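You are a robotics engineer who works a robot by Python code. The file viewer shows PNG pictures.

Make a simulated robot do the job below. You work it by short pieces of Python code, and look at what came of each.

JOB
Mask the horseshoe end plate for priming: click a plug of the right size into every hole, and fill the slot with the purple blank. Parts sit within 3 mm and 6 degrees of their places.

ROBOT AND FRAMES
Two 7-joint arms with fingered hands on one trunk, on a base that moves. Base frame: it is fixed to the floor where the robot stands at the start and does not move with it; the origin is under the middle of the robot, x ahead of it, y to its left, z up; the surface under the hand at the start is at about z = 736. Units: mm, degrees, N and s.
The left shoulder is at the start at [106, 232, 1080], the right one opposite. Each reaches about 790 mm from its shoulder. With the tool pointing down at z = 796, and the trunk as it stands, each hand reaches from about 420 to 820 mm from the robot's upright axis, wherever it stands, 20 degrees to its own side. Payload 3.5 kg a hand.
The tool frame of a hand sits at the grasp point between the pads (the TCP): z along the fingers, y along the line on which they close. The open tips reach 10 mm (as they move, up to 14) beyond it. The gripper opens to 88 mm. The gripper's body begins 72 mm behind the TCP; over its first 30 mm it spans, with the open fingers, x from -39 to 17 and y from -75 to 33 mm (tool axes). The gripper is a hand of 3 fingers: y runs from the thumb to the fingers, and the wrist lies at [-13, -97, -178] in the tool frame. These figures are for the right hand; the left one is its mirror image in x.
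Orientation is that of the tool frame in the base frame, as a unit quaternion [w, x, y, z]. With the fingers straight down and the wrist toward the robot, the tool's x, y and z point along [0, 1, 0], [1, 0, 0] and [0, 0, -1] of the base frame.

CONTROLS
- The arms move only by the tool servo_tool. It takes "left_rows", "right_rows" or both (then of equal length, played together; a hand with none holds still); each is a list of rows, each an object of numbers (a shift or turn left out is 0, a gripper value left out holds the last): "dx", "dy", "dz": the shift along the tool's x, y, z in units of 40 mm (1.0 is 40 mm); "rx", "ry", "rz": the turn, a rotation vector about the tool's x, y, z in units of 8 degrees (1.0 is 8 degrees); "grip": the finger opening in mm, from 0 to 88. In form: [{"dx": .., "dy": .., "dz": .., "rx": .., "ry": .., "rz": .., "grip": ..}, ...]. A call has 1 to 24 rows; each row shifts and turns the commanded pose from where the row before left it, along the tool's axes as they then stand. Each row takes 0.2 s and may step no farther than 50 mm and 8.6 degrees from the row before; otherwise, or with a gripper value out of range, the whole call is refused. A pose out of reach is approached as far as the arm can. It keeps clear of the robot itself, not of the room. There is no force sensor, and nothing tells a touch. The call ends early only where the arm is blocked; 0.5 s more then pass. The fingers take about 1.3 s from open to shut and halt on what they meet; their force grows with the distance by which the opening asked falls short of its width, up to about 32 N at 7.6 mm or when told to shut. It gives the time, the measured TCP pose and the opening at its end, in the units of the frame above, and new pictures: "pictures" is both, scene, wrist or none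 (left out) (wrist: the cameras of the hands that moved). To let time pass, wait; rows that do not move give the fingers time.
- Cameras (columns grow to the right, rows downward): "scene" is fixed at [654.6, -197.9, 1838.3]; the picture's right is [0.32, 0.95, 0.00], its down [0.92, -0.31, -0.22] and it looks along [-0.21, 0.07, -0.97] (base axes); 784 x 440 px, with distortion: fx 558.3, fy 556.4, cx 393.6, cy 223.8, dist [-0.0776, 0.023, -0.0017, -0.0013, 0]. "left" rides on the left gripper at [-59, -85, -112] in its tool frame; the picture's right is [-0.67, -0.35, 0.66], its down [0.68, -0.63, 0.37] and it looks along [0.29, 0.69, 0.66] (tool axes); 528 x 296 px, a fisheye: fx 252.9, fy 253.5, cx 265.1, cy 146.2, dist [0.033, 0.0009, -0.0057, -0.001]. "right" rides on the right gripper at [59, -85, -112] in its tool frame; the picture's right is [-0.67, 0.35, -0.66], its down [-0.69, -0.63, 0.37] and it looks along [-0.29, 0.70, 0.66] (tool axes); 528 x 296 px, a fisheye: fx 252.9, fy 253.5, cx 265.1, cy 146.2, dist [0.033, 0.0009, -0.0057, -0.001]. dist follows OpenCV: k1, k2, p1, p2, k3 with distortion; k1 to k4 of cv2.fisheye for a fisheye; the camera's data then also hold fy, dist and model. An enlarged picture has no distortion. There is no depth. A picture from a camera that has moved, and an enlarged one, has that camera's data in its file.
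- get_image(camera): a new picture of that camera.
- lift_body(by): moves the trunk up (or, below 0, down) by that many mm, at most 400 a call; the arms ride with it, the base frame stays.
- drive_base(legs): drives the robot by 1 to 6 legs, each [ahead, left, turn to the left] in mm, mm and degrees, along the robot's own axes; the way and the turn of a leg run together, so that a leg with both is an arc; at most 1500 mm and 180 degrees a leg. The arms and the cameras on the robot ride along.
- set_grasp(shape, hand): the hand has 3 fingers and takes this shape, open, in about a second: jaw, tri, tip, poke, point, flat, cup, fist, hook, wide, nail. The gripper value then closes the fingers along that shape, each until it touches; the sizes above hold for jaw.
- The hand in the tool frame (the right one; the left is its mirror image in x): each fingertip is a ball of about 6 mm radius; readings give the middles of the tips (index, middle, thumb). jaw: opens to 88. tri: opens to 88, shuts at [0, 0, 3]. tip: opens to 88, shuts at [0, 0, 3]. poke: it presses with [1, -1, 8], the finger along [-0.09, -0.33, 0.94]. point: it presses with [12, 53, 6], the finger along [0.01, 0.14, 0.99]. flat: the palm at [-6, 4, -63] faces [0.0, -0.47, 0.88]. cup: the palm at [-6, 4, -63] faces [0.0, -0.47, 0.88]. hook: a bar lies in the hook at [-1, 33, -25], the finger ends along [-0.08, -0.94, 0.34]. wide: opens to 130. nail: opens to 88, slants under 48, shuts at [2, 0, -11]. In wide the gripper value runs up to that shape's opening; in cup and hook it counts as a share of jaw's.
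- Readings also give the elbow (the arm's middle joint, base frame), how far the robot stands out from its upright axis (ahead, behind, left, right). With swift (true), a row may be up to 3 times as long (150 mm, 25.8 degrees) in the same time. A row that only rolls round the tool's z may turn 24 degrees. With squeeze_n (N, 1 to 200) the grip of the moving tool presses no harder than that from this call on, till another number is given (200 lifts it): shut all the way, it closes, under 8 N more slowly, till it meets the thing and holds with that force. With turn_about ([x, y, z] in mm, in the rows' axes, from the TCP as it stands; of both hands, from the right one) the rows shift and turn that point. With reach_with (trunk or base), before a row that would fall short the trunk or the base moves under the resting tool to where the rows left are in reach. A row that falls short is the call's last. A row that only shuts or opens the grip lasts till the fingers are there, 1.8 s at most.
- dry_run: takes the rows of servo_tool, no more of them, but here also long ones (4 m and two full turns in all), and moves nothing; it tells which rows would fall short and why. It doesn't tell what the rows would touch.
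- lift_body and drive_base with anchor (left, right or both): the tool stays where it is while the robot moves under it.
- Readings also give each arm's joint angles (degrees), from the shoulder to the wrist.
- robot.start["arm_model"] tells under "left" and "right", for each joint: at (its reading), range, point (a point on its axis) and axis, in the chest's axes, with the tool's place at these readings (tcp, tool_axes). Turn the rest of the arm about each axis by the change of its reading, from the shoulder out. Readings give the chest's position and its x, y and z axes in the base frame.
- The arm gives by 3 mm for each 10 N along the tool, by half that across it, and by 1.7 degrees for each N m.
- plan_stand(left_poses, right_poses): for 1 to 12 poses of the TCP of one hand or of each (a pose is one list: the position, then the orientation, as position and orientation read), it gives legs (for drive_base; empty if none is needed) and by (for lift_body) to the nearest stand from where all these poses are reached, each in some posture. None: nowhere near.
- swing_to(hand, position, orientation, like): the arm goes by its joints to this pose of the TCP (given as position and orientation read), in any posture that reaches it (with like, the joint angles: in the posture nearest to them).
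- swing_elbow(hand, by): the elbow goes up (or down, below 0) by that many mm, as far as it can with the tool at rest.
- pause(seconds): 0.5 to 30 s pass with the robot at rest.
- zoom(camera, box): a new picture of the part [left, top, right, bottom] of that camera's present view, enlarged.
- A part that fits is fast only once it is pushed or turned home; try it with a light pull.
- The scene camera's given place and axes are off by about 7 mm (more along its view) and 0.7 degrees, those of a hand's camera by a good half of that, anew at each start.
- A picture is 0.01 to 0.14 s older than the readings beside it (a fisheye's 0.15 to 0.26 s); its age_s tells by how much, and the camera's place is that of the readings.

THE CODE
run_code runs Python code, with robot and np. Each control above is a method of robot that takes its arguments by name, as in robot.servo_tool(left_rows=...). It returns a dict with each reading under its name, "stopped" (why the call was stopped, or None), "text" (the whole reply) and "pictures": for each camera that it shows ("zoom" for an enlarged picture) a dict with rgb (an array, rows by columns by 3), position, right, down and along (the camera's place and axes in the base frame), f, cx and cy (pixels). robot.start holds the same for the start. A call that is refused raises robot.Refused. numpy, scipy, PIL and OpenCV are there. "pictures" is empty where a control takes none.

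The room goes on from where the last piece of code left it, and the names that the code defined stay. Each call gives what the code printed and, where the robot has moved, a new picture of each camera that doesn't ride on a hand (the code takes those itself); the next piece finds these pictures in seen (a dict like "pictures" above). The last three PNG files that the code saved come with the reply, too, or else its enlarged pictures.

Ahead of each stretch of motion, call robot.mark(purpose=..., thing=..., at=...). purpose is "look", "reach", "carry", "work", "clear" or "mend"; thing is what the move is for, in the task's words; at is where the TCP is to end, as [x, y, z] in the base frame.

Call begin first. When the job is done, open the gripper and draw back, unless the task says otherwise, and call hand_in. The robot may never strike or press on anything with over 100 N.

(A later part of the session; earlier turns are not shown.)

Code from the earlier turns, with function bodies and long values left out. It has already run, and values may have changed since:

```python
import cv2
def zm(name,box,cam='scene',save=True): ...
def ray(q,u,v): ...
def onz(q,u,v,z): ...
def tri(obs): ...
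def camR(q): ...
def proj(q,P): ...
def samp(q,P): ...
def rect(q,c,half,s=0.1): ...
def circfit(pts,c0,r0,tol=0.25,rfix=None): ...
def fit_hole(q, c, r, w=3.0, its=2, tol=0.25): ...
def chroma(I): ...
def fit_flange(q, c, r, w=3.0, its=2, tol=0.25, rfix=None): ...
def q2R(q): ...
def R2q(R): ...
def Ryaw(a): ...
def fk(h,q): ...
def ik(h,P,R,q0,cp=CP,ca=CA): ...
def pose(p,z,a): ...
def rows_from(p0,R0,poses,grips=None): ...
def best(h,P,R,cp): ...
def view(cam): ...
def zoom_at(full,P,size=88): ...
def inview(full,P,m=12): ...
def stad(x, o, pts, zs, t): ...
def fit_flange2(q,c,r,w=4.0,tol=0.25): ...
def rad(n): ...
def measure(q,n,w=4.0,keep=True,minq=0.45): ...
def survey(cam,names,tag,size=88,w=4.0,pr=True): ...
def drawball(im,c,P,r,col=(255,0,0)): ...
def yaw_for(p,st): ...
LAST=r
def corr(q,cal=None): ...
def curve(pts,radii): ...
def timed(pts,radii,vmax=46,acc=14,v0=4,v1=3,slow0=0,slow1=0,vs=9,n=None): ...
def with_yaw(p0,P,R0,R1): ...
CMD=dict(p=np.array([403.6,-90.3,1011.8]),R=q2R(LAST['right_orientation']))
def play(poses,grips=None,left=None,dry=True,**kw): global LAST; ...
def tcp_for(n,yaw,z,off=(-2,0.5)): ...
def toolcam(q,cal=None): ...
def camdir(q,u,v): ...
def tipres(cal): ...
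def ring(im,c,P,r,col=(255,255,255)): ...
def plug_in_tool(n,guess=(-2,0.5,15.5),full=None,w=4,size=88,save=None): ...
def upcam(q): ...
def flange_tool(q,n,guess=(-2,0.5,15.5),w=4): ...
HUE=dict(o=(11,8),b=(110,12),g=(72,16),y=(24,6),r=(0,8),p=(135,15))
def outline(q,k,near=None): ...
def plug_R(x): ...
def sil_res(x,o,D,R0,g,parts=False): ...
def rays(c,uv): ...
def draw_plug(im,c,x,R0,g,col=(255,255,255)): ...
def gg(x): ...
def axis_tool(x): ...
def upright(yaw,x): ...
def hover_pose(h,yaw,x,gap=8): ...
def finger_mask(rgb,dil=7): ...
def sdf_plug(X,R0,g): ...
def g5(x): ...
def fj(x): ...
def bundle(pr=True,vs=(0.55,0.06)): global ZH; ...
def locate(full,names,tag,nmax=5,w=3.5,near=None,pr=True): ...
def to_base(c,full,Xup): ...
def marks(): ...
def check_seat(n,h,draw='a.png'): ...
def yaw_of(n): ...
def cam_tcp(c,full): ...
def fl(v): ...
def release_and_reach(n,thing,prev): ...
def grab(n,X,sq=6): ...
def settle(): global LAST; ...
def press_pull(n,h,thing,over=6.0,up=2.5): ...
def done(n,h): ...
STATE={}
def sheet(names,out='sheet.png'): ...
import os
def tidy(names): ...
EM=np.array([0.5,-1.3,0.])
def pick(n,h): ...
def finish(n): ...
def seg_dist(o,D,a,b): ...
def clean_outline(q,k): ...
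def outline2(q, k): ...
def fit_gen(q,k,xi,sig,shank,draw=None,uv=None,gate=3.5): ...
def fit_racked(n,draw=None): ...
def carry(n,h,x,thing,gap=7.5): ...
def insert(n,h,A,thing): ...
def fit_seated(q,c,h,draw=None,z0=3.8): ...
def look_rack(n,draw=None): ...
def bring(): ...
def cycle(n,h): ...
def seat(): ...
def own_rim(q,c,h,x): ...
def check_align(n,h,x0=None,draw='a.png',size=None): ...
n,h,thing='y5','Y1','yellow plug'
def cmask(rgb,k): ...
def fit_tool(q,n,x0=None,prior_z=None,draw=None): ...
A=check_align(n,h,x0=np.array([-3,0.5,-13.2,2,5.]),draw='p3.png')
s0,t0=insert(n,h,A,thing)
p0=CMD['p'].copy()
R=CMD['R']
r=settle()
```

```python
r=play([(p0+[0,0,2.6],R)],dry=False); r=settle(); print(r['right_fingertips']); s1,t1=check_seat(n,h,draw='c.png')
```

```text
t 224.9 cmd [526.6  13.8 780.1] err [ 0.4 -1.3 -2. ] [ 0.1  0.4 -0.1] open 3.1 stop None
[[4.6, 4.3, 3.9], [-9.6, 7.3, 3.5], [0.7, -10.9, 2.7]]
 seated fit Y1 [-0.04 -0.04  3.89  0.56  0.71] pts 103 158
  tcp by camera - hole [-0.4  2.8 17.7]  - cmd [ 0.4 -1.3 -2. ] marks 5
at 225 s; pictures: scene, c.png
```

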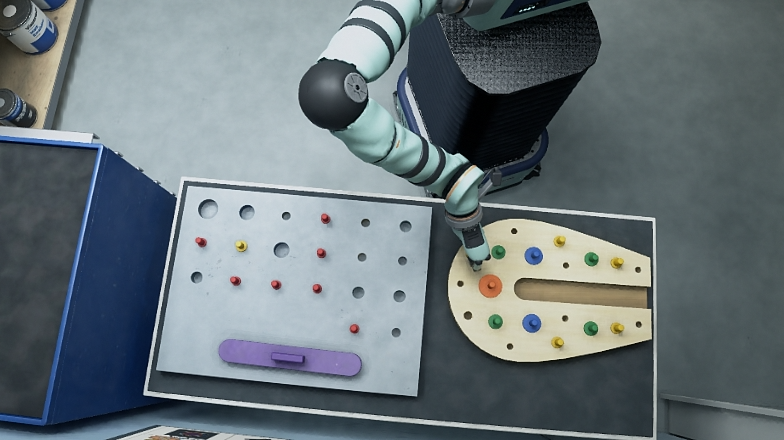

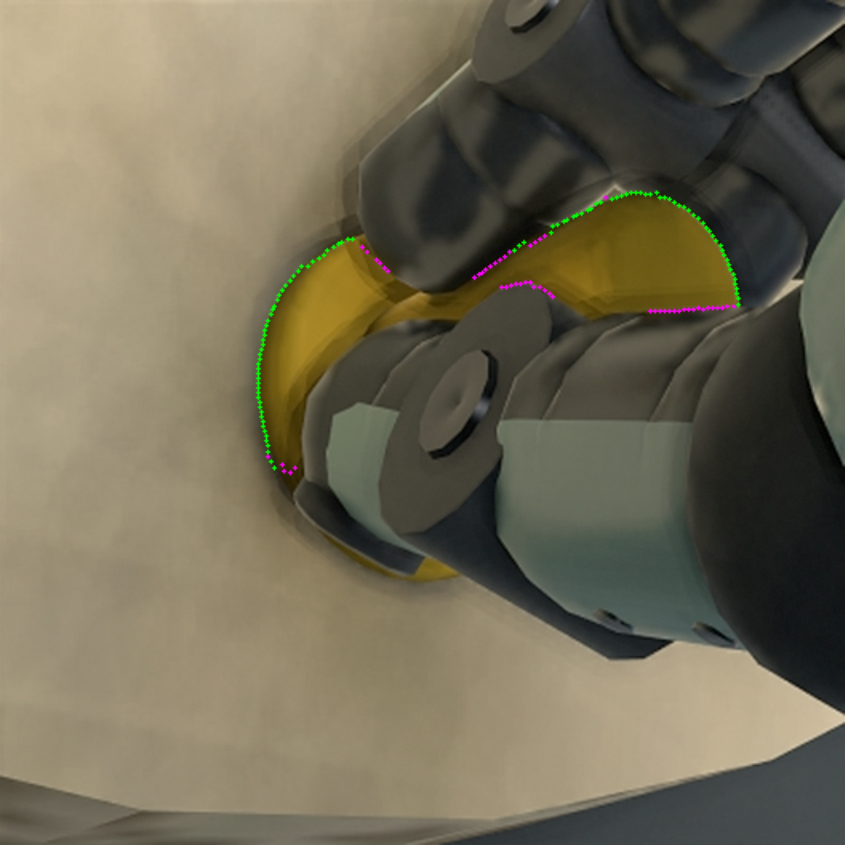

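```python
done('y5','Y1')
def press_pull(n,h,thing,over=7.5,up=2.3):
    p0=CMD['p'].copy(); R=CMD['R']; robot.mark(purpose='work',thing=thing,at=fl(p0))
    r=play([(p0+[0,0,z],R) for z in (-over/2,-over,-over,-over,-over/3,up)],dry=False); r=settle(); print(' tips',r['right_fingertips'])
    return check_seat(n,h,draw='c.png')
def seat():
    n,h,thing,A=[STATE[k] for k in('n','h','thing','A')]
    A=dict(A); adj=-0.35*(STATE['free']-EM); adj[2]=-0.6*STATE['free'][2]; A['top']=A['top']+adj; A['bot']=A['bot']+adj
    s0,t0=insert(n,h,A,thing); assert s0[2]<7.5,'not in'
    s1,t1=press_pull(n,h,thing,over=7.5+max(0,min(s0[2]-5,1.5))); lag=(t1-CMD['p'])[2]
    print(' >>> %s in %s: height %.2f, pull lag %.1f'%(n,h,s1[2],lag)); assert s1[2]<4.5 and lag<-0.8,'not fast?'
    done(n,h)
cycle('y6','Y2')
```

```text
===== y6 Y2
t 226.8 cmd [526.6  13.8 780.1] err [ 0.5 -2.1  0.6] [ 0.1  0.4 -0.1] open 26.7 stop None
t 230.2 cmd [ 368.4 -416.   798.7] err [ 0.8 -2.2 -0.9] [0.1 0.3 0.2] open 27.0 stop None
 located on ['r6', 'r5', 'r3'] [-0.16  0.96  0.73  0.02  0.02 -0.07] max res 1.4
 flange in tool [ 0.4 -1.5 38. ] by outline [ 0.5 -1.3 38. ] 171 177 tcp-cmd [ 2.2 -2.7 -1.7] marks 3
t 233.0 cmd [ 368.  -414.7  775.2] err [ 0.5 -1.7  0.2] [-0.   0.3  0.3] open 2.4 stop None
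 tips [[5.5, 7.9, 3.3], [-8.9, 5.6, 4.0], [-0.6, -11.5, 3.5]]
 gripped [  0.6  -0.1 -14.7   0.2   0.5] pts 144 176
t 237.3 cmd [636.3 -36.7 799.1] err [ 0.2 -2.3  0.1] [0.1 0.1 0. ] open 2.5 stop None
 tips [[6.1, 7.0, 3.7], [-10.6, 6.0, 2.3], [-0.2, -10.3, 2.7]] [46.9, 61.0, -29.1, 101.7, 68.2, -83.5, 66.9]
 located on ['g@G2', 'R0', 'o@O', 'R2', 'b@B2'] [-0.28  1.17 -0.61 -0.03 -0.02  0.01] max res 1.7
 own rim (array([-0. , -0.1,  0. ]), 64)
 plug in tool [ -0.3  -1.1 -14.2   0.9   0.7] pts 140 186 | bottom-hole [-0.7 -2.3  7.2] flange-hole [-0.4 -2.2 23.5] tilt [1.1 0.4]
t 239.3 cmd [636.8 -34.8 778.8] err [ 0.2 -1.1 -0.2] [0.1 0.1 0. ] open 2.5 stop None
 tips [[6.0, 6.7, 3.7], [-9.0, 6.7, 2.8], [1.4, -10.0, 3.4]]
 seated fit Y2 [-0.03 -0.01  3.63  0.58  0.71] pts 134 207
  tcp by camera - hole [-1.6  0.7 18.8]  - cmd [-0.2 -1.6  0.3] marks 5
t 241.2 cmd [636.8 -34.8 781.1] err [ 0.7  0.8 -3.1] [0.2 0.2 0.2] open 1.1 stop None
 tips [[5.3, 6.2, 3.8], [-10.3, 7.3, 3.9], [0.3, -8.7, 2.8]]
 seated fit Y2 [-0.15 -0.2   8.66  3.46 -1.37] pts 73 246
  tcp by camera - hole [-0.9  1.3 20.1]  - cmd [ 0.4 -1.  -0.6] marks 5
 >>> y6 in Y2: height 8.66, pull lag -0.6
Traceback (most recent call last):
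  File "code61", line 14, in <module>
    cycle('y6','Y2')
    ~~~~~^^^^^^^^^^^
  File "code55", line 18, in cycle
    finish(n)
    ~~~~~~^^^
  File "code48", line 18, in finish
    seat(); sheet(['p1.png','p2.png','p3.png','b.png','c.png'],'sheet_%s.png'%n)
    ~~~~^^
  File "code61", line 12, in seat
    print(' >>> %s in %s: height %.2f, pull lag %.1f'%(n,h,s1[2],lag)); assert s1[2]<4.5 and lag<-0.8,'not fast?'
                                                                               ^^^^^^^^^^^^^^^^^^^^^^
AssertionError: not fast?
at 242 s; pictures: scene, p3.png, b.png, c.png
```

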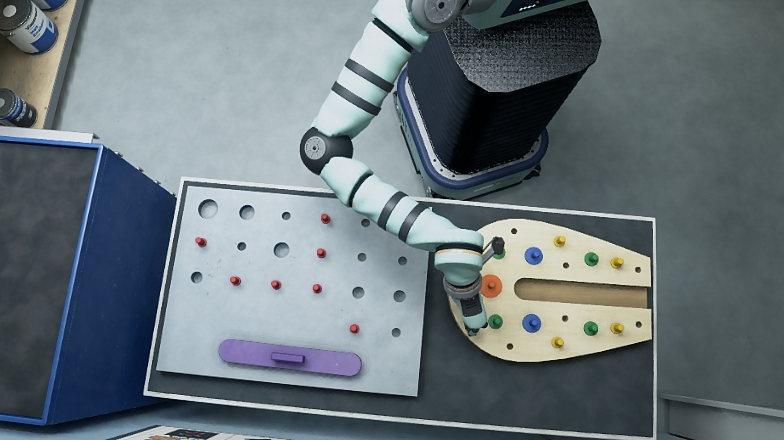

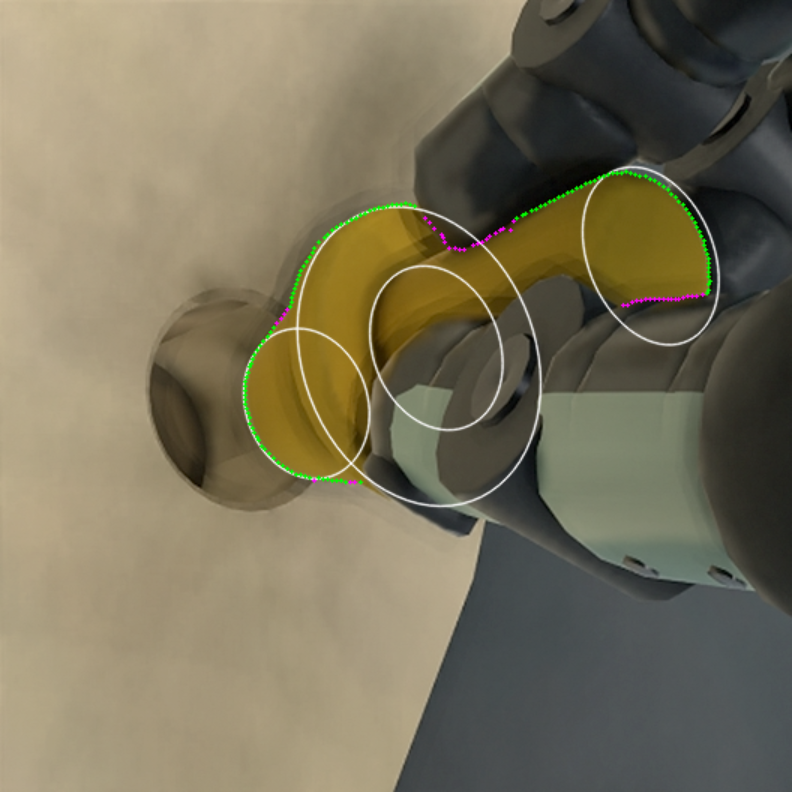

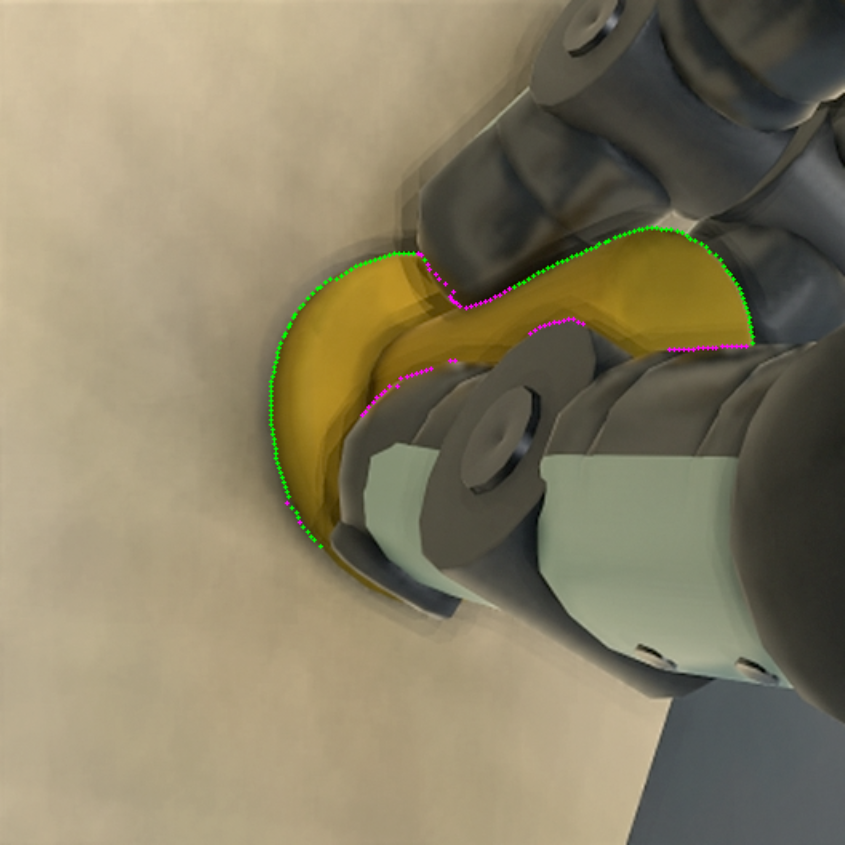

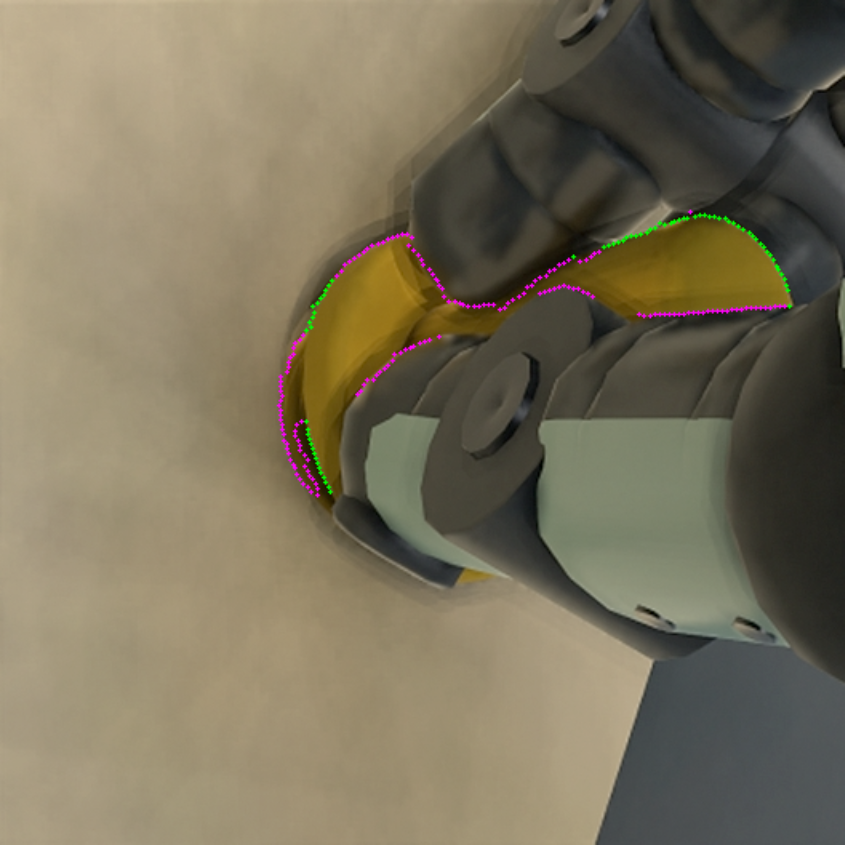

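```python
def press_pull(n,h,thing,over=5.5,up=3.1):
    p0=CMD['p'].copy(); R=CMD['R']; robot.mark(purpose='work',thing=thing,at=fl(p0))
    r=play([(p0+[0,0,z],R) for z in (-over/2,-over)],dry=False); r=settle(); sp,tp_=check_seat(n,h,draw='p4.png'); STATE['sp']=sp; STATE['tp']=tp_
    z1=tp_[2]+up; p1=CMD['p'].copy(); dz=z1-p1[2]; assert 2<dz<11
    r=play([(p1+[0,0,dz*a],R) for a in (0.55,0.88,1)],dry=False); r=settle(); print(' tips',r['right_fingertips'],'err now',np.array(r['right_position'])-CMD['p'])
    return check_seat(n,h,draw='c.png')
def relift(x0):
    n,h,thing=[STATE[k] for k in('n','h','thing')]; p0=CMD['p'].copy(); R=CMD['R']
    robot.mark(purpose='mend',thing=thing,at=fl(p0+[0,0,-4]))
    r=play([(p0+[0,0,z],R) for z in (3,8,11.5,12.5)]); r=settle(); print(r['right_fingertips'])
    A=check_align(n,h,x0=np.array(x0,float),draw='p3.png'); STATE['A']=A
    STATE['free']=cam_tcp(A['c'],A['full'])[0]-CMD['p']; print(STATE['free']); return A
A=relift([-2,-1,-11.8,1,3])
```

```text
t 242.8 cmd [636.8 -34.8 793.6] err [-0.2 -1.4  0.1] [0.2 0.1 0. ] open 0.9 stop None
[[5.3, 6.2, 3.8], [-8.9, 7.7, 3.4], [0.5, -8.7, 2.7]]
 located on ['g@G2', 'R0', 'o@O', 'R2', 'b@B2'] [-0.64  0.56  1.07 -0.06 -0.03  0.03] max res 1.5
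 own rim (array([-0.1, -0.1,  0. ]), 57)
 plug in tool [ -2.4  -0.8 -11.5   0.8  -1.2] pts 116 181 | bottom-hole [-0.7 -1.2  5. ] flange-hole [-0.4 -1.6 21.3] tilt [ 0.9 -1.4]
[ 0.3 -1.5 -0.4]
at 243 s; pictures: scene, p3.png
```

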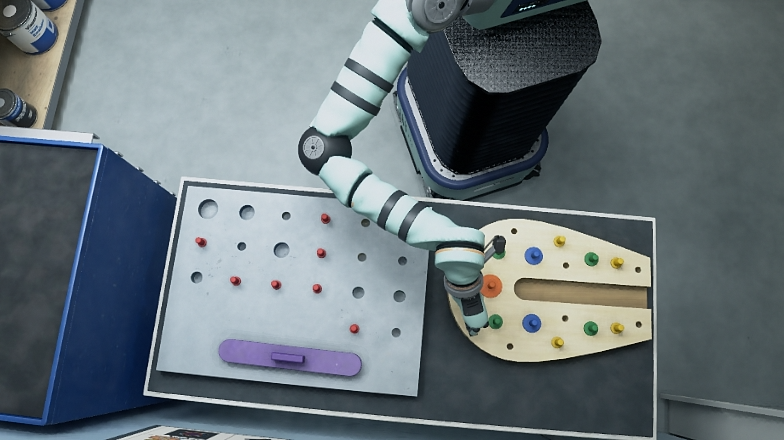

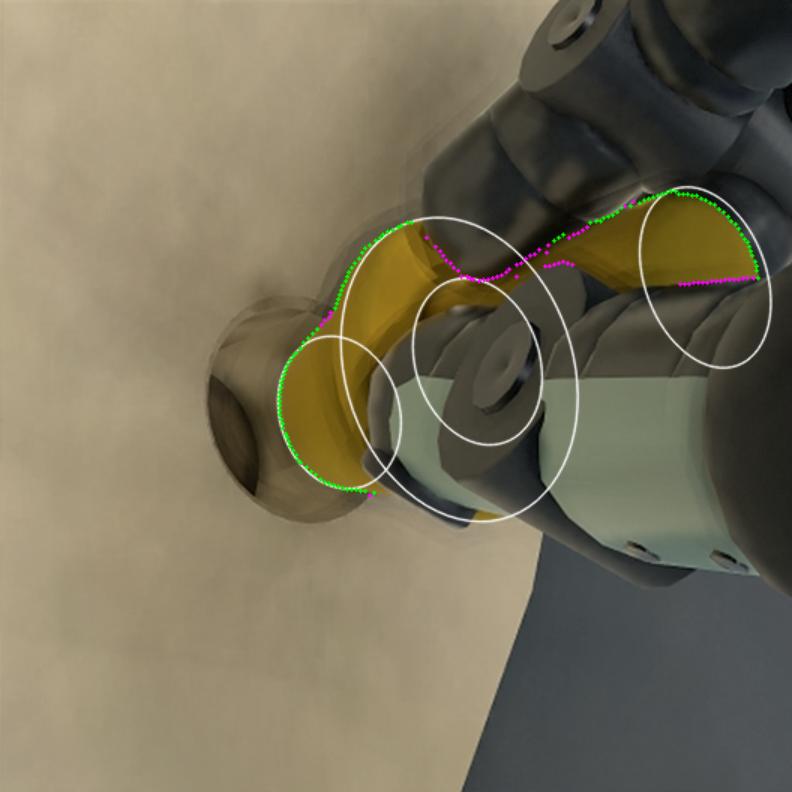

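```python
def seat():
    n,h,thing,A=[STATE[k] for k in('n','h','thing','A')]
    A=dict(A); adj=-0.35*(STATE['free']-EM); adj[2]=-0.6*STATE['free'][2]; A['top']=A['top']+adj; A['bot']=A['bot']+adj
    s0,t0=insert(n,h,A,thing); assert s0[2]<7.5,'not in'
    s1,t1=press_pull(n,h,thing,over=5.5+max(0,min(s0[2]-4.5,2))); lag=(t1-CMD['p'])[2]; rise=t1[2]-STATE['tp'][2]
    print(' >>> %s in %s: height pressed %.2f pulled %.2f, hand rose %.1f, pull lag %.1f'%(n,h,STATE['sp'][2],s1[2],rise,lag))
    assert s1[2]<4.4 and s1[2]-STATE['sp'][2]<0.5 and lag<-0.6 and rise>1,'not fast?'
    done(n,h)
def finish(n):
    fs=['p1.png','p2.png','p3.png','b.png','p4.png','c.png']
    seat(); sheet(fs,'sheet_%s.png'%n)
    for a in fs: os.replace(a,a+'.old')
finish('y6')
```

```text
t 244.8 cmd [637.3 -33.5 775.9] err [-0.5  0.9  1.9] [0.2 0.1 0. ] open 0.8 stop None
 tips [[4.2, 4.9, 3.8], [-10.2, 7.1, 3.2], [0.7, -9.9, 3.7]]
 seated fit Y2 [-0.01  0.    3.55  0.54  0.8 ] pts 99 190
  tcp by camera - hole [-0.5  3.3 15.7]  - cmd [ 0.3 -0.4  0.1] marks 4
t 245.8 cmd [637.3 -33.5 770.4] err [ 0.1 -0.6  6.4] [ 0.2 -0.2  0. ] open 0.6 stop None
 seated fit Y2 [-0.03 -0.02  3.62  0.49  0.85] pts 99 193
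  tcp by camera - hole [-1.1  3.4 15. ]  - cmd [-0.3 -0.3  4.9] marks 4
t 247.4 cmd [637.3 -33.5 778.5] err [-2.   0.2 -1.1] [0.  0.2 0. ] open 0.6 stop None
 tips [[5.5, 6.0, 3.8], [-9.1, 7.7, 3.8], [-0.3, -8.5, 2.8]] err now [-2.   0.5 -1. ]
 seated fit Y2 [-0.02 -0.    3.51  0.63  0.84] pts 96 192
  tcp by camera - hole [-1.5  3.3 16.5]  - cmd [-0.6 -0.3 -1.6] marks 4
 >>> y6 in Y2: height pressed 3.62 pulled 3.51, hand rose 1.5, pull lag -1.6
at 248 s; pictures: scene, sheet_y6.png
```

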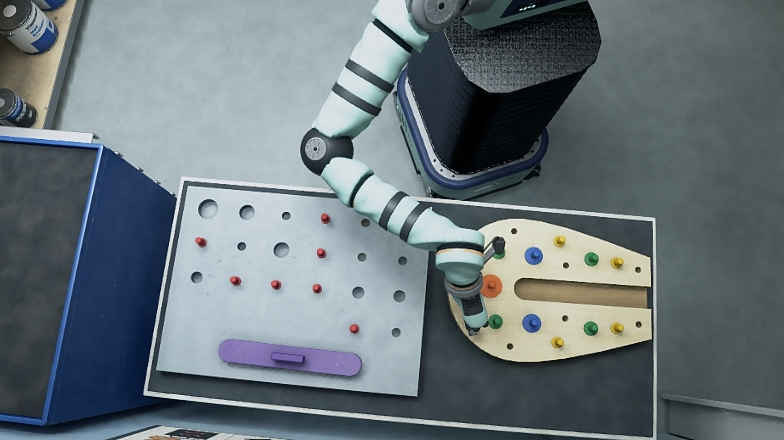

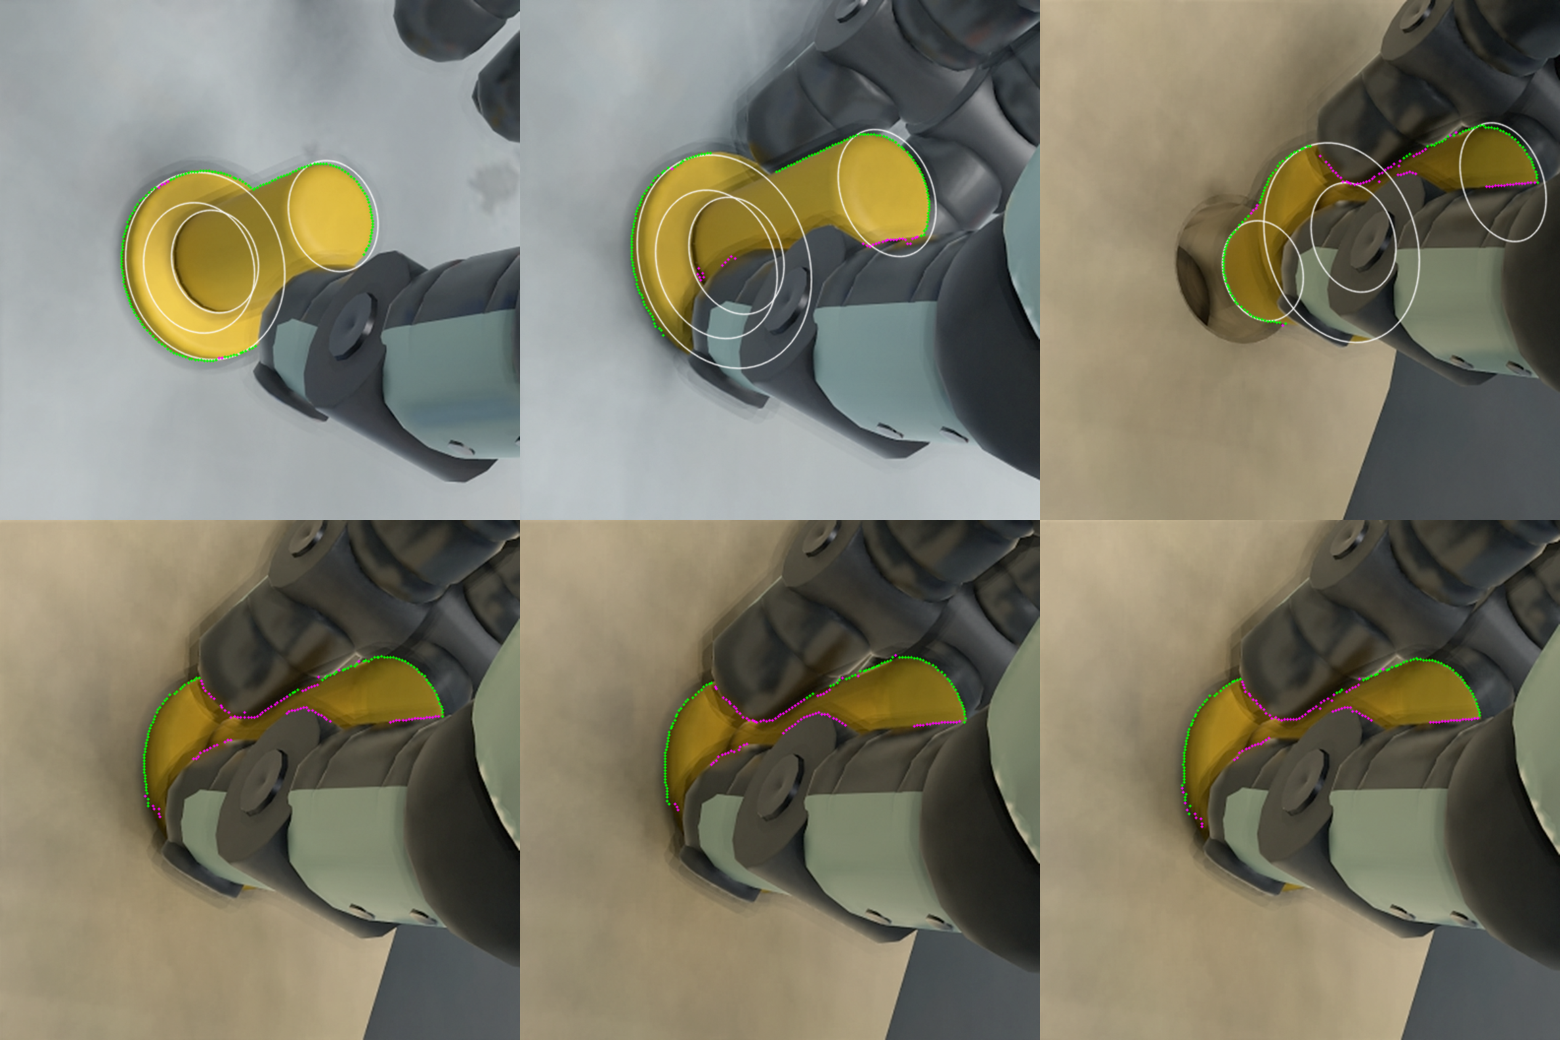

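```python
GOFF=np.array([-0.3,0.5,15.5])
n,h='r2','R3'
xg=pick(n,h); assert -2.6<xg[0]<1.8 and abs(xg[2]+15)<3.2 and LAST['right_opening']>0.3 and np.hypot(*xg[3:])<9,'grasp off'
A=bring()
```

```text
t 249.2 cmd [637.3 -33.5 778.5] err [-1.6  0.1  0.7] [0.  0.2 0. ] open 28.7 stop None
t 252.0 cmd [ 367.4 -240.7  799.9] err [ 1.5 -1.7  0.4] [0.1 0.1 0.2] open 28.8 stop None
 located on ['r2', 'r3', 'r4', 'r1'] [ 0.44  0.59 -1.33  0.03  0.01 -0.02] max res 1.9
 flange in tool [ 0.7  0.1 38.9] by outline [ 0.7  0.  38.8] 169 169 tcp-cmd [ 1.1 -2.4 -2. ] marks 4
t 255.1 cmd [ 367.7 -240.   776.6] err [-0.6 -0.6 -0.4] [ 0.  -0.   0.2] open 7.0 stop None
 tips [[5.0, 8.6, 2.7], [-8.7, 5.7, 2.5], [0.0, -10.9, 2.5]]
 gripped [  0.7   0.3 -15.6  -1.    0.6] pts 144 147
t 259.8 cmd [607.2 181.2 800.3] err [-2.2 -3.2 -0.3] [0.2 0.1 0.1] open 5.5 stop None
 tips [[4.8, 7.9, 3.9], [-10.3, 5.5, 2.3], [-0.3, -10.2, 2.1]] [61.0, 39.9, -44.8, 106.7, 63.8, -98.3, 81.2]
 located on ['g@G3', 'y@Y5', 'R5', 'y@Y6', 'R6'] [-1.19 -0.57  0.07  0.01 -0.   -0.03] max res 1.7
 own rim (array([ 0.2, -0.1,  0. ]), 70)
 plug in tool [ -0.2  -0.4 -15.1   2.7   1.3] pts 152 175 | bottom-hole [-2.2 -2.2  8.2] flange-hole [-1.5 -1.8 24.5] tilt [2.4 1.7]
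at 260 s; pictures: scene, p1.png, p2.png, p3.png
```

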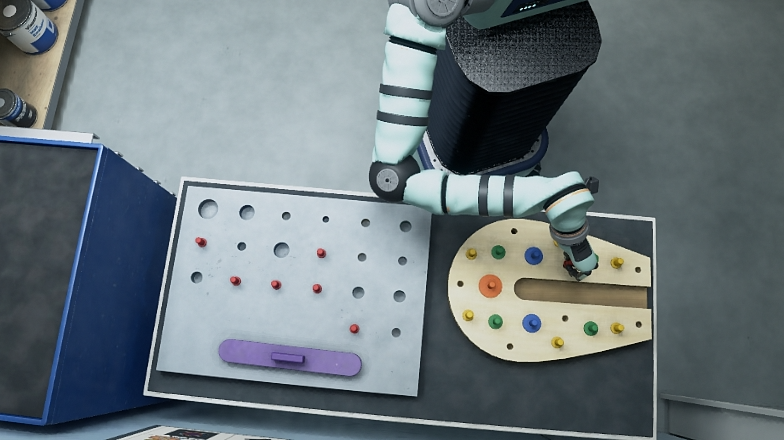

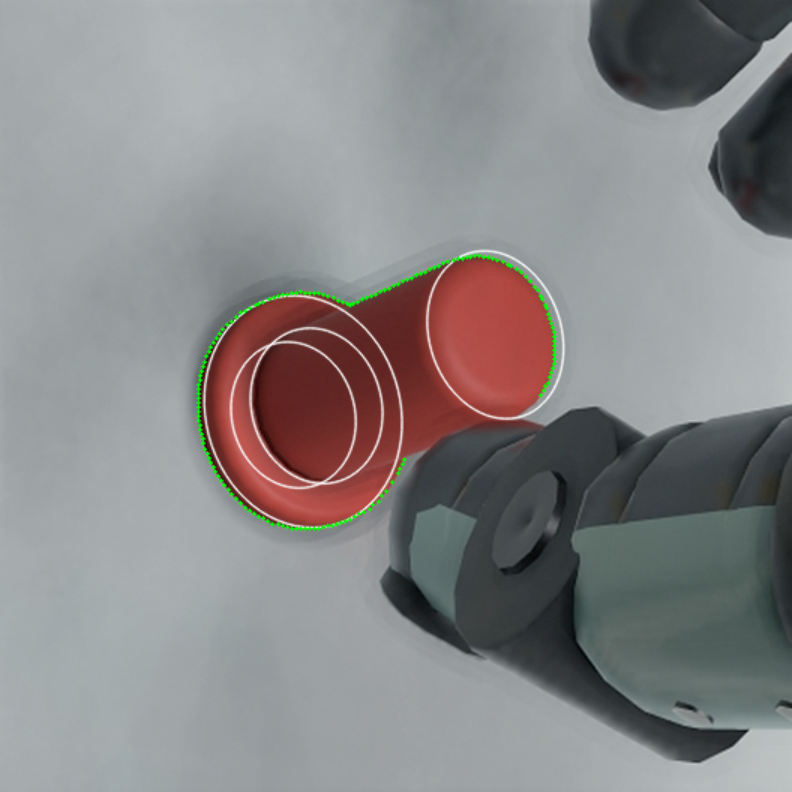

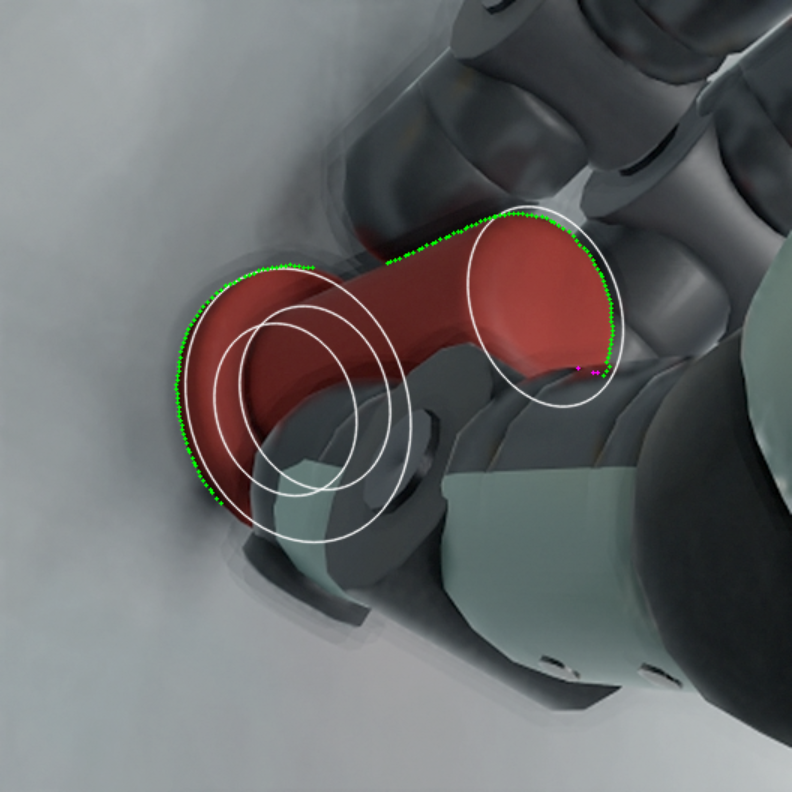

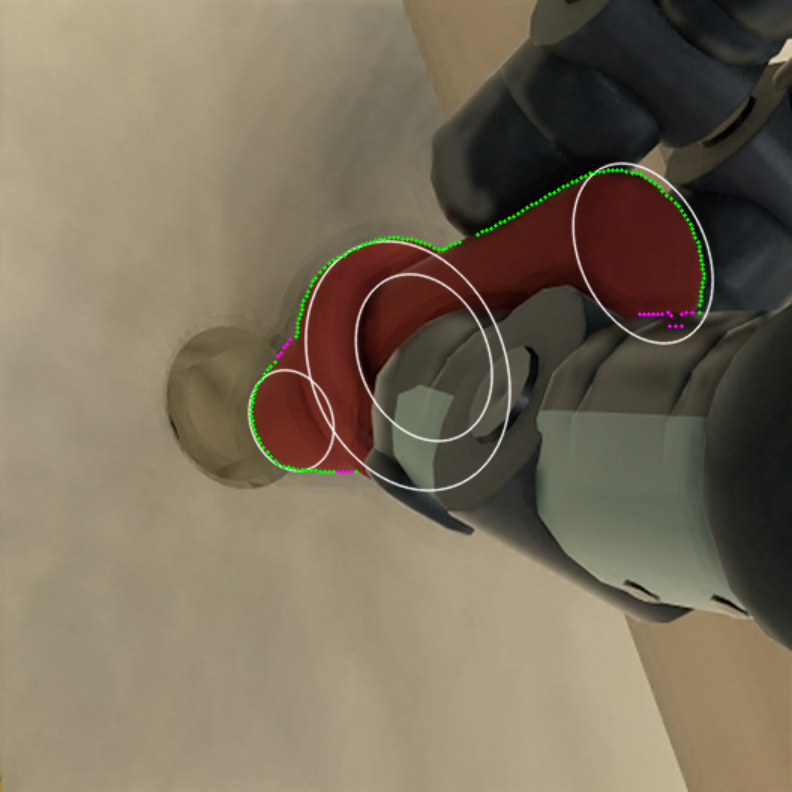

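```python
finish('r2')
```

```text
t 261.6 cmd [607.8 182.2 779.4] err [-2.1 -2.   1.3] [0.1 0.2 0.1] open 5.6 stop None
 tips [[4.5, 6.9, 2.3], [-10.3, 5.5, 2.3], [-0.3, -10.2, 2.1]]
 seated fit R3 [0.   0.07 3.9  0.03 0.18] pts 166 186
  tcp by camera - hole [-1.3  0.1 19.1]  - cmd [-1.  -1.7  0.1] marks 5
t 262.7 cmd [607.8 182.2 773.9] err [-1.9 -2.7  2.7] [0.1 0.  0.1] open 5.7 stop None
 seated fit R3 [0.   0.03 3.88 0.04 0.32] pts 158 189
  tcp by camera - hole [-1.2  0.4 16. ]  - cmd [-0.9 -1.4  2.5] marks 5
t 263.9 cmd [607.8 182.2 779.5] err [-1.3 -1.7 -1.6] [0.1 0.3 0.2] open 5.4 stop None
 tips [[4.5, 6.9, 2.3], [-10.3, 5.5, 2.3], [-0.3, -11.0, 1.1]] err now [-1.4 -1.7 -1.4]
 seated fit R3 [-0.    0.04  3.79  0.16  0.23] pts 164 186
  tcp by camera - hole [-1.1  0.6 17.6]  - cmd [-0.7 -1.2 -1.5] marks 5
 >>> r2 in R3: height pressed 3.88 pulled 3.79, hand rose 1.6, pull lag -1.5
at 264 s; pictures: scene, sheet_r2.png
```

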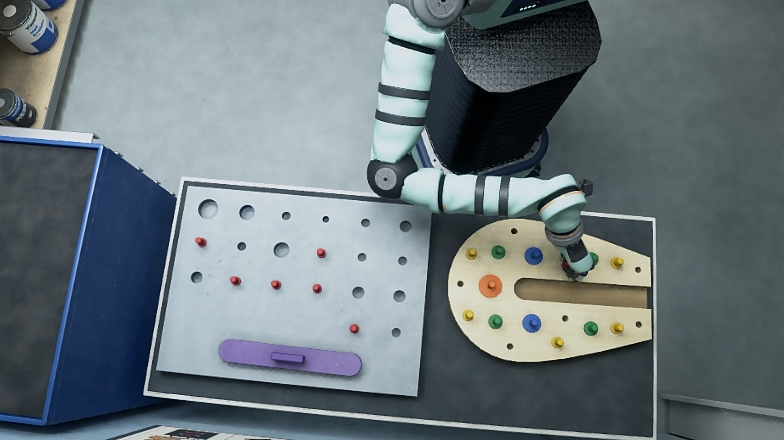

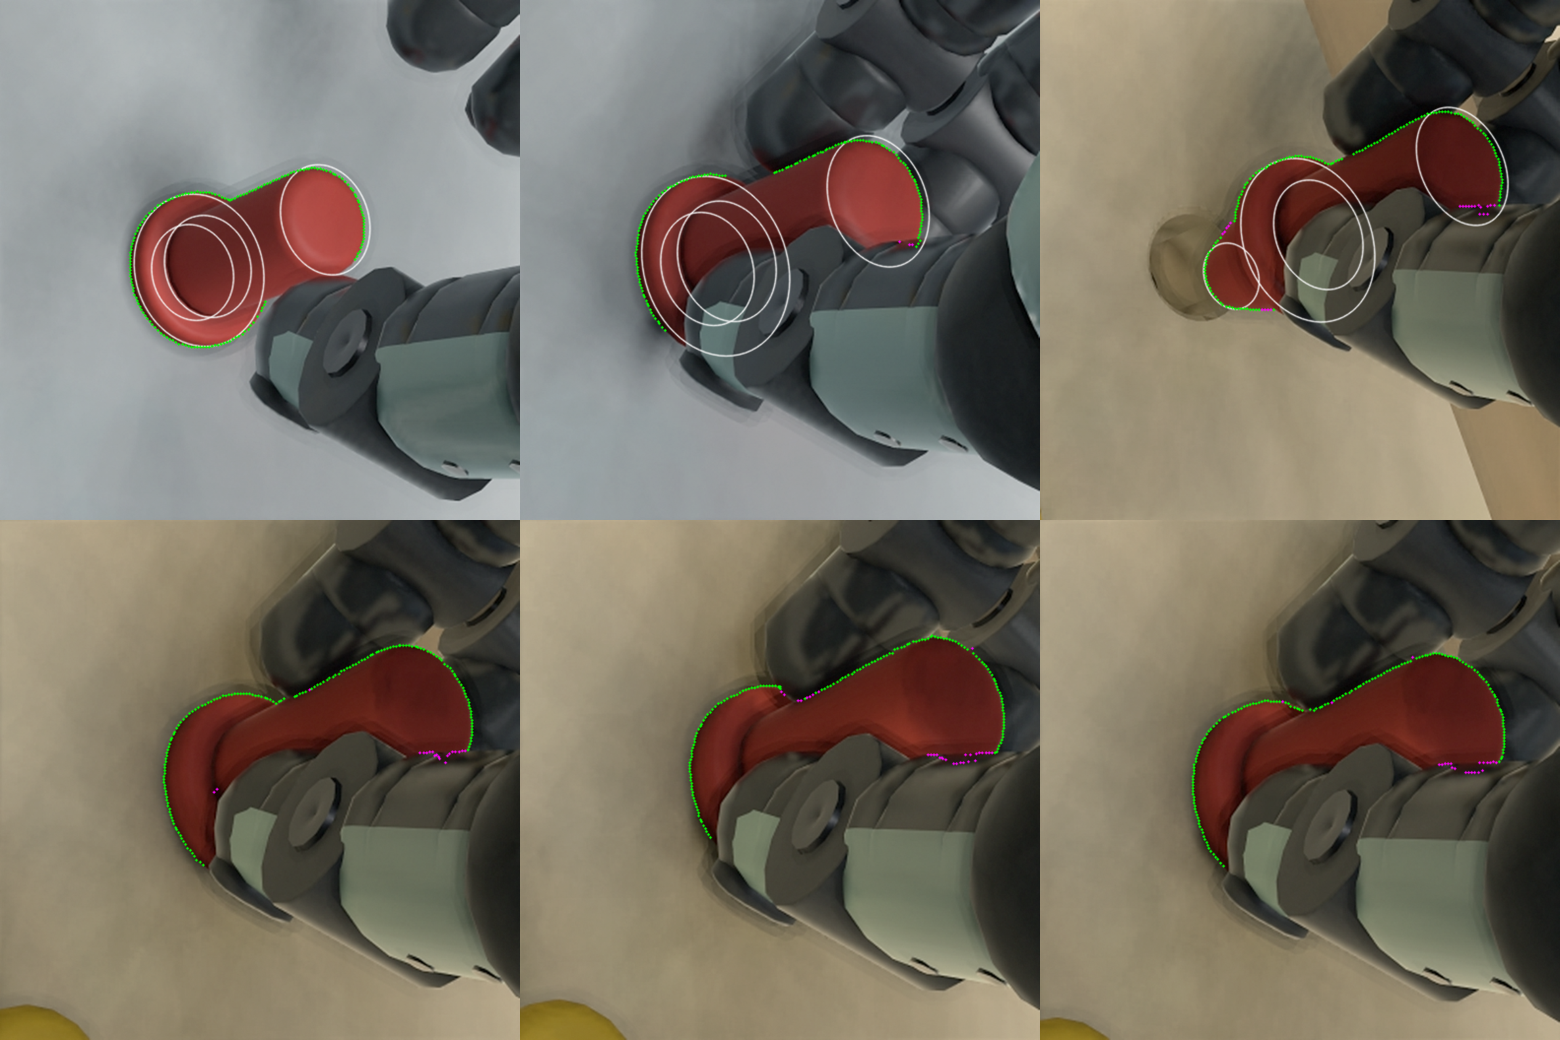

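```python
def cycle(n,h):
    print('=====',n,h)
    xg=pick(n,h); assert -2.6<xg[0]<1.9 and abs(xg[2]+15)<3.2 and LAST['right_opening']>0.3 and np.hypot(*xg[3:])<9,'grasp off'
    A=bring(); assert A['good']>0.6*A['N'] and A['good']>70 and A['k']>=2 and np.degrees(np.hypot(*A['ax'][:2]))<8 and abs(A['x'][2]-xg[2])<2,'hang off'
    finish(n)
cycle('r1','R6'); cycle('r3','R5')
```

```text
===== r1 R6
t 265.8 cmd [607.8 182.2 779.5] err [-0.2 -1.1  0.5] [-0.   0.1  0.2] open 27.1 stop None
t 269.6 cmd [ 592.4 -250.6  800.2] err [ 2.1 -1.9  1.1] [-0.   0.3  0.5] open 27.3 stop None
 located on ['r1'] [ 0.07  0.53  0.05 -0.02  0.   -0.  ] max res 0.8
 flange in tool [ 0.6 -0.8 42.6] by outline [ 0.9 -1.3 41.7] 169 169 tcp-cmd [ 2.3 -2.7  1.4] marks 1
t 272.7 cmd [ 591.8 -249.6  774. ] err [ 0.9 -0.8  1.1] [0.  0.2 0.5] open 3.6 stop None
 tips [[5.3, 8.0, 3.9], [-8.9, 7.2, 3.2], [-0.3, -10.8, 3.4]]
 gripped [ -1.   -0.6 -14.6   1.2   0.2] pts 116 159
t 277.5 cmd [761.  275.5 799.2] err [ 0.4 -3.2 -1. ] [ 0.2  0.  -0.2] open 4.3 stop None
 tips [[5.7, 7.3, 2.8], [-8.6, 6.6, 2.6], [0.2, -10.0, 1.8]] [85.2, 12.8, -45.3, 42.5, 58.0, -70.0, 48.7]
 located on ['R5'] [ 0.1  -0.9   0.42  0.02  0.01  0.02] max res 1.3
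 own rim (array([-0.1,  0. ,  0. ]), 81)
 plug in tool [ -1.7  -1.5 -14.1   2.6   0.9] pts 119 180 | bottom-hole [ 1.  -1.3  7.4] flange-hole [ 1.7 -0.9 23.7] tilt [2.4 1.4]
t 279.4 cmd [759.3 275.9 778.7] err [-0.8 -3.1  0. ] [-0.1  0.  -0.2] open 4.3 stop None
 tips [[5.7, 7.3, 2.8], [-8.6, 6.6, 2.6], [0.1, -9.0, 1.9]]
 seated fit R6 [-0.01 -0.02  2.94  0.45  0.6 ] pts 126 175
  tcp by camera - hole [-2.6  1.1 16.9]  - cmd [ 0.7 -1.8 -1.5] marks 1
t 280.5 cmd [759.3 275.9 773.2] err [-0.5 -1.7  3.4] [-0.  -0.1 -0.2] open 4.4 stop None
 seated fit R6 [-0.03 -0.09  4.16  0.49  0.48] pts 113 156
  tcp by camera - hole [-2.7  1.  16.1]  - cmd [ 0.6 -1.8  3.2] marks 1
t 281.9 cmd [759.3 275.9 779.5] err [-1.6 -2.2 -1.4] [-0.   0.4 -0. ] open 4.4 stop None
 tips [[5.5, 7.6, 2.8], [-8.6, 6.6, 2.6], [1.2, -9.9, 2.2]] err now [-1.4 -2.2 -1.3]
 seated fit R6 [-0.05 -0.17  4.54  0.67  0.67] pts 124 178
  tcp by camera - hole [-2.5  1.  18.2]  - cmd [ 0.8 -1.9 -0.9] marks 1
 >>> r1 in R6: height pressed 4.16 pulled 4.54, hand rose 2.2, pull lag -0.9
Traceback (most recent call last):
  File "code66", line 7, in <module>
    cycle('r1','R6'); cycle('r3','R5')
    ~~~~~^^^^^^^^^^^
  File "code66", line 6, in cycle
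    finish(n)
    ~~~~~~^^^
  File "code63", line 12, in finish
    seat(); sheet(fs,'sheet_%s.png'%n)
    ~~~~^^
  File "code63", line 8, in seat
    assert s1[2]<4.4 and s1[2]-STATE['sp'][2]<0.5 and lag<-0.6 and rise>1,'not fast?'
           ^^^^^^^^^^^^^^^^^^^^^^^^^^^^^^^^^^^^^^^^^^^^^^^^^^^^^^^^^^^^^^
AssertionError: not fast?
at 282 s; pictures: scene, b.png, p4.png, c.png
```

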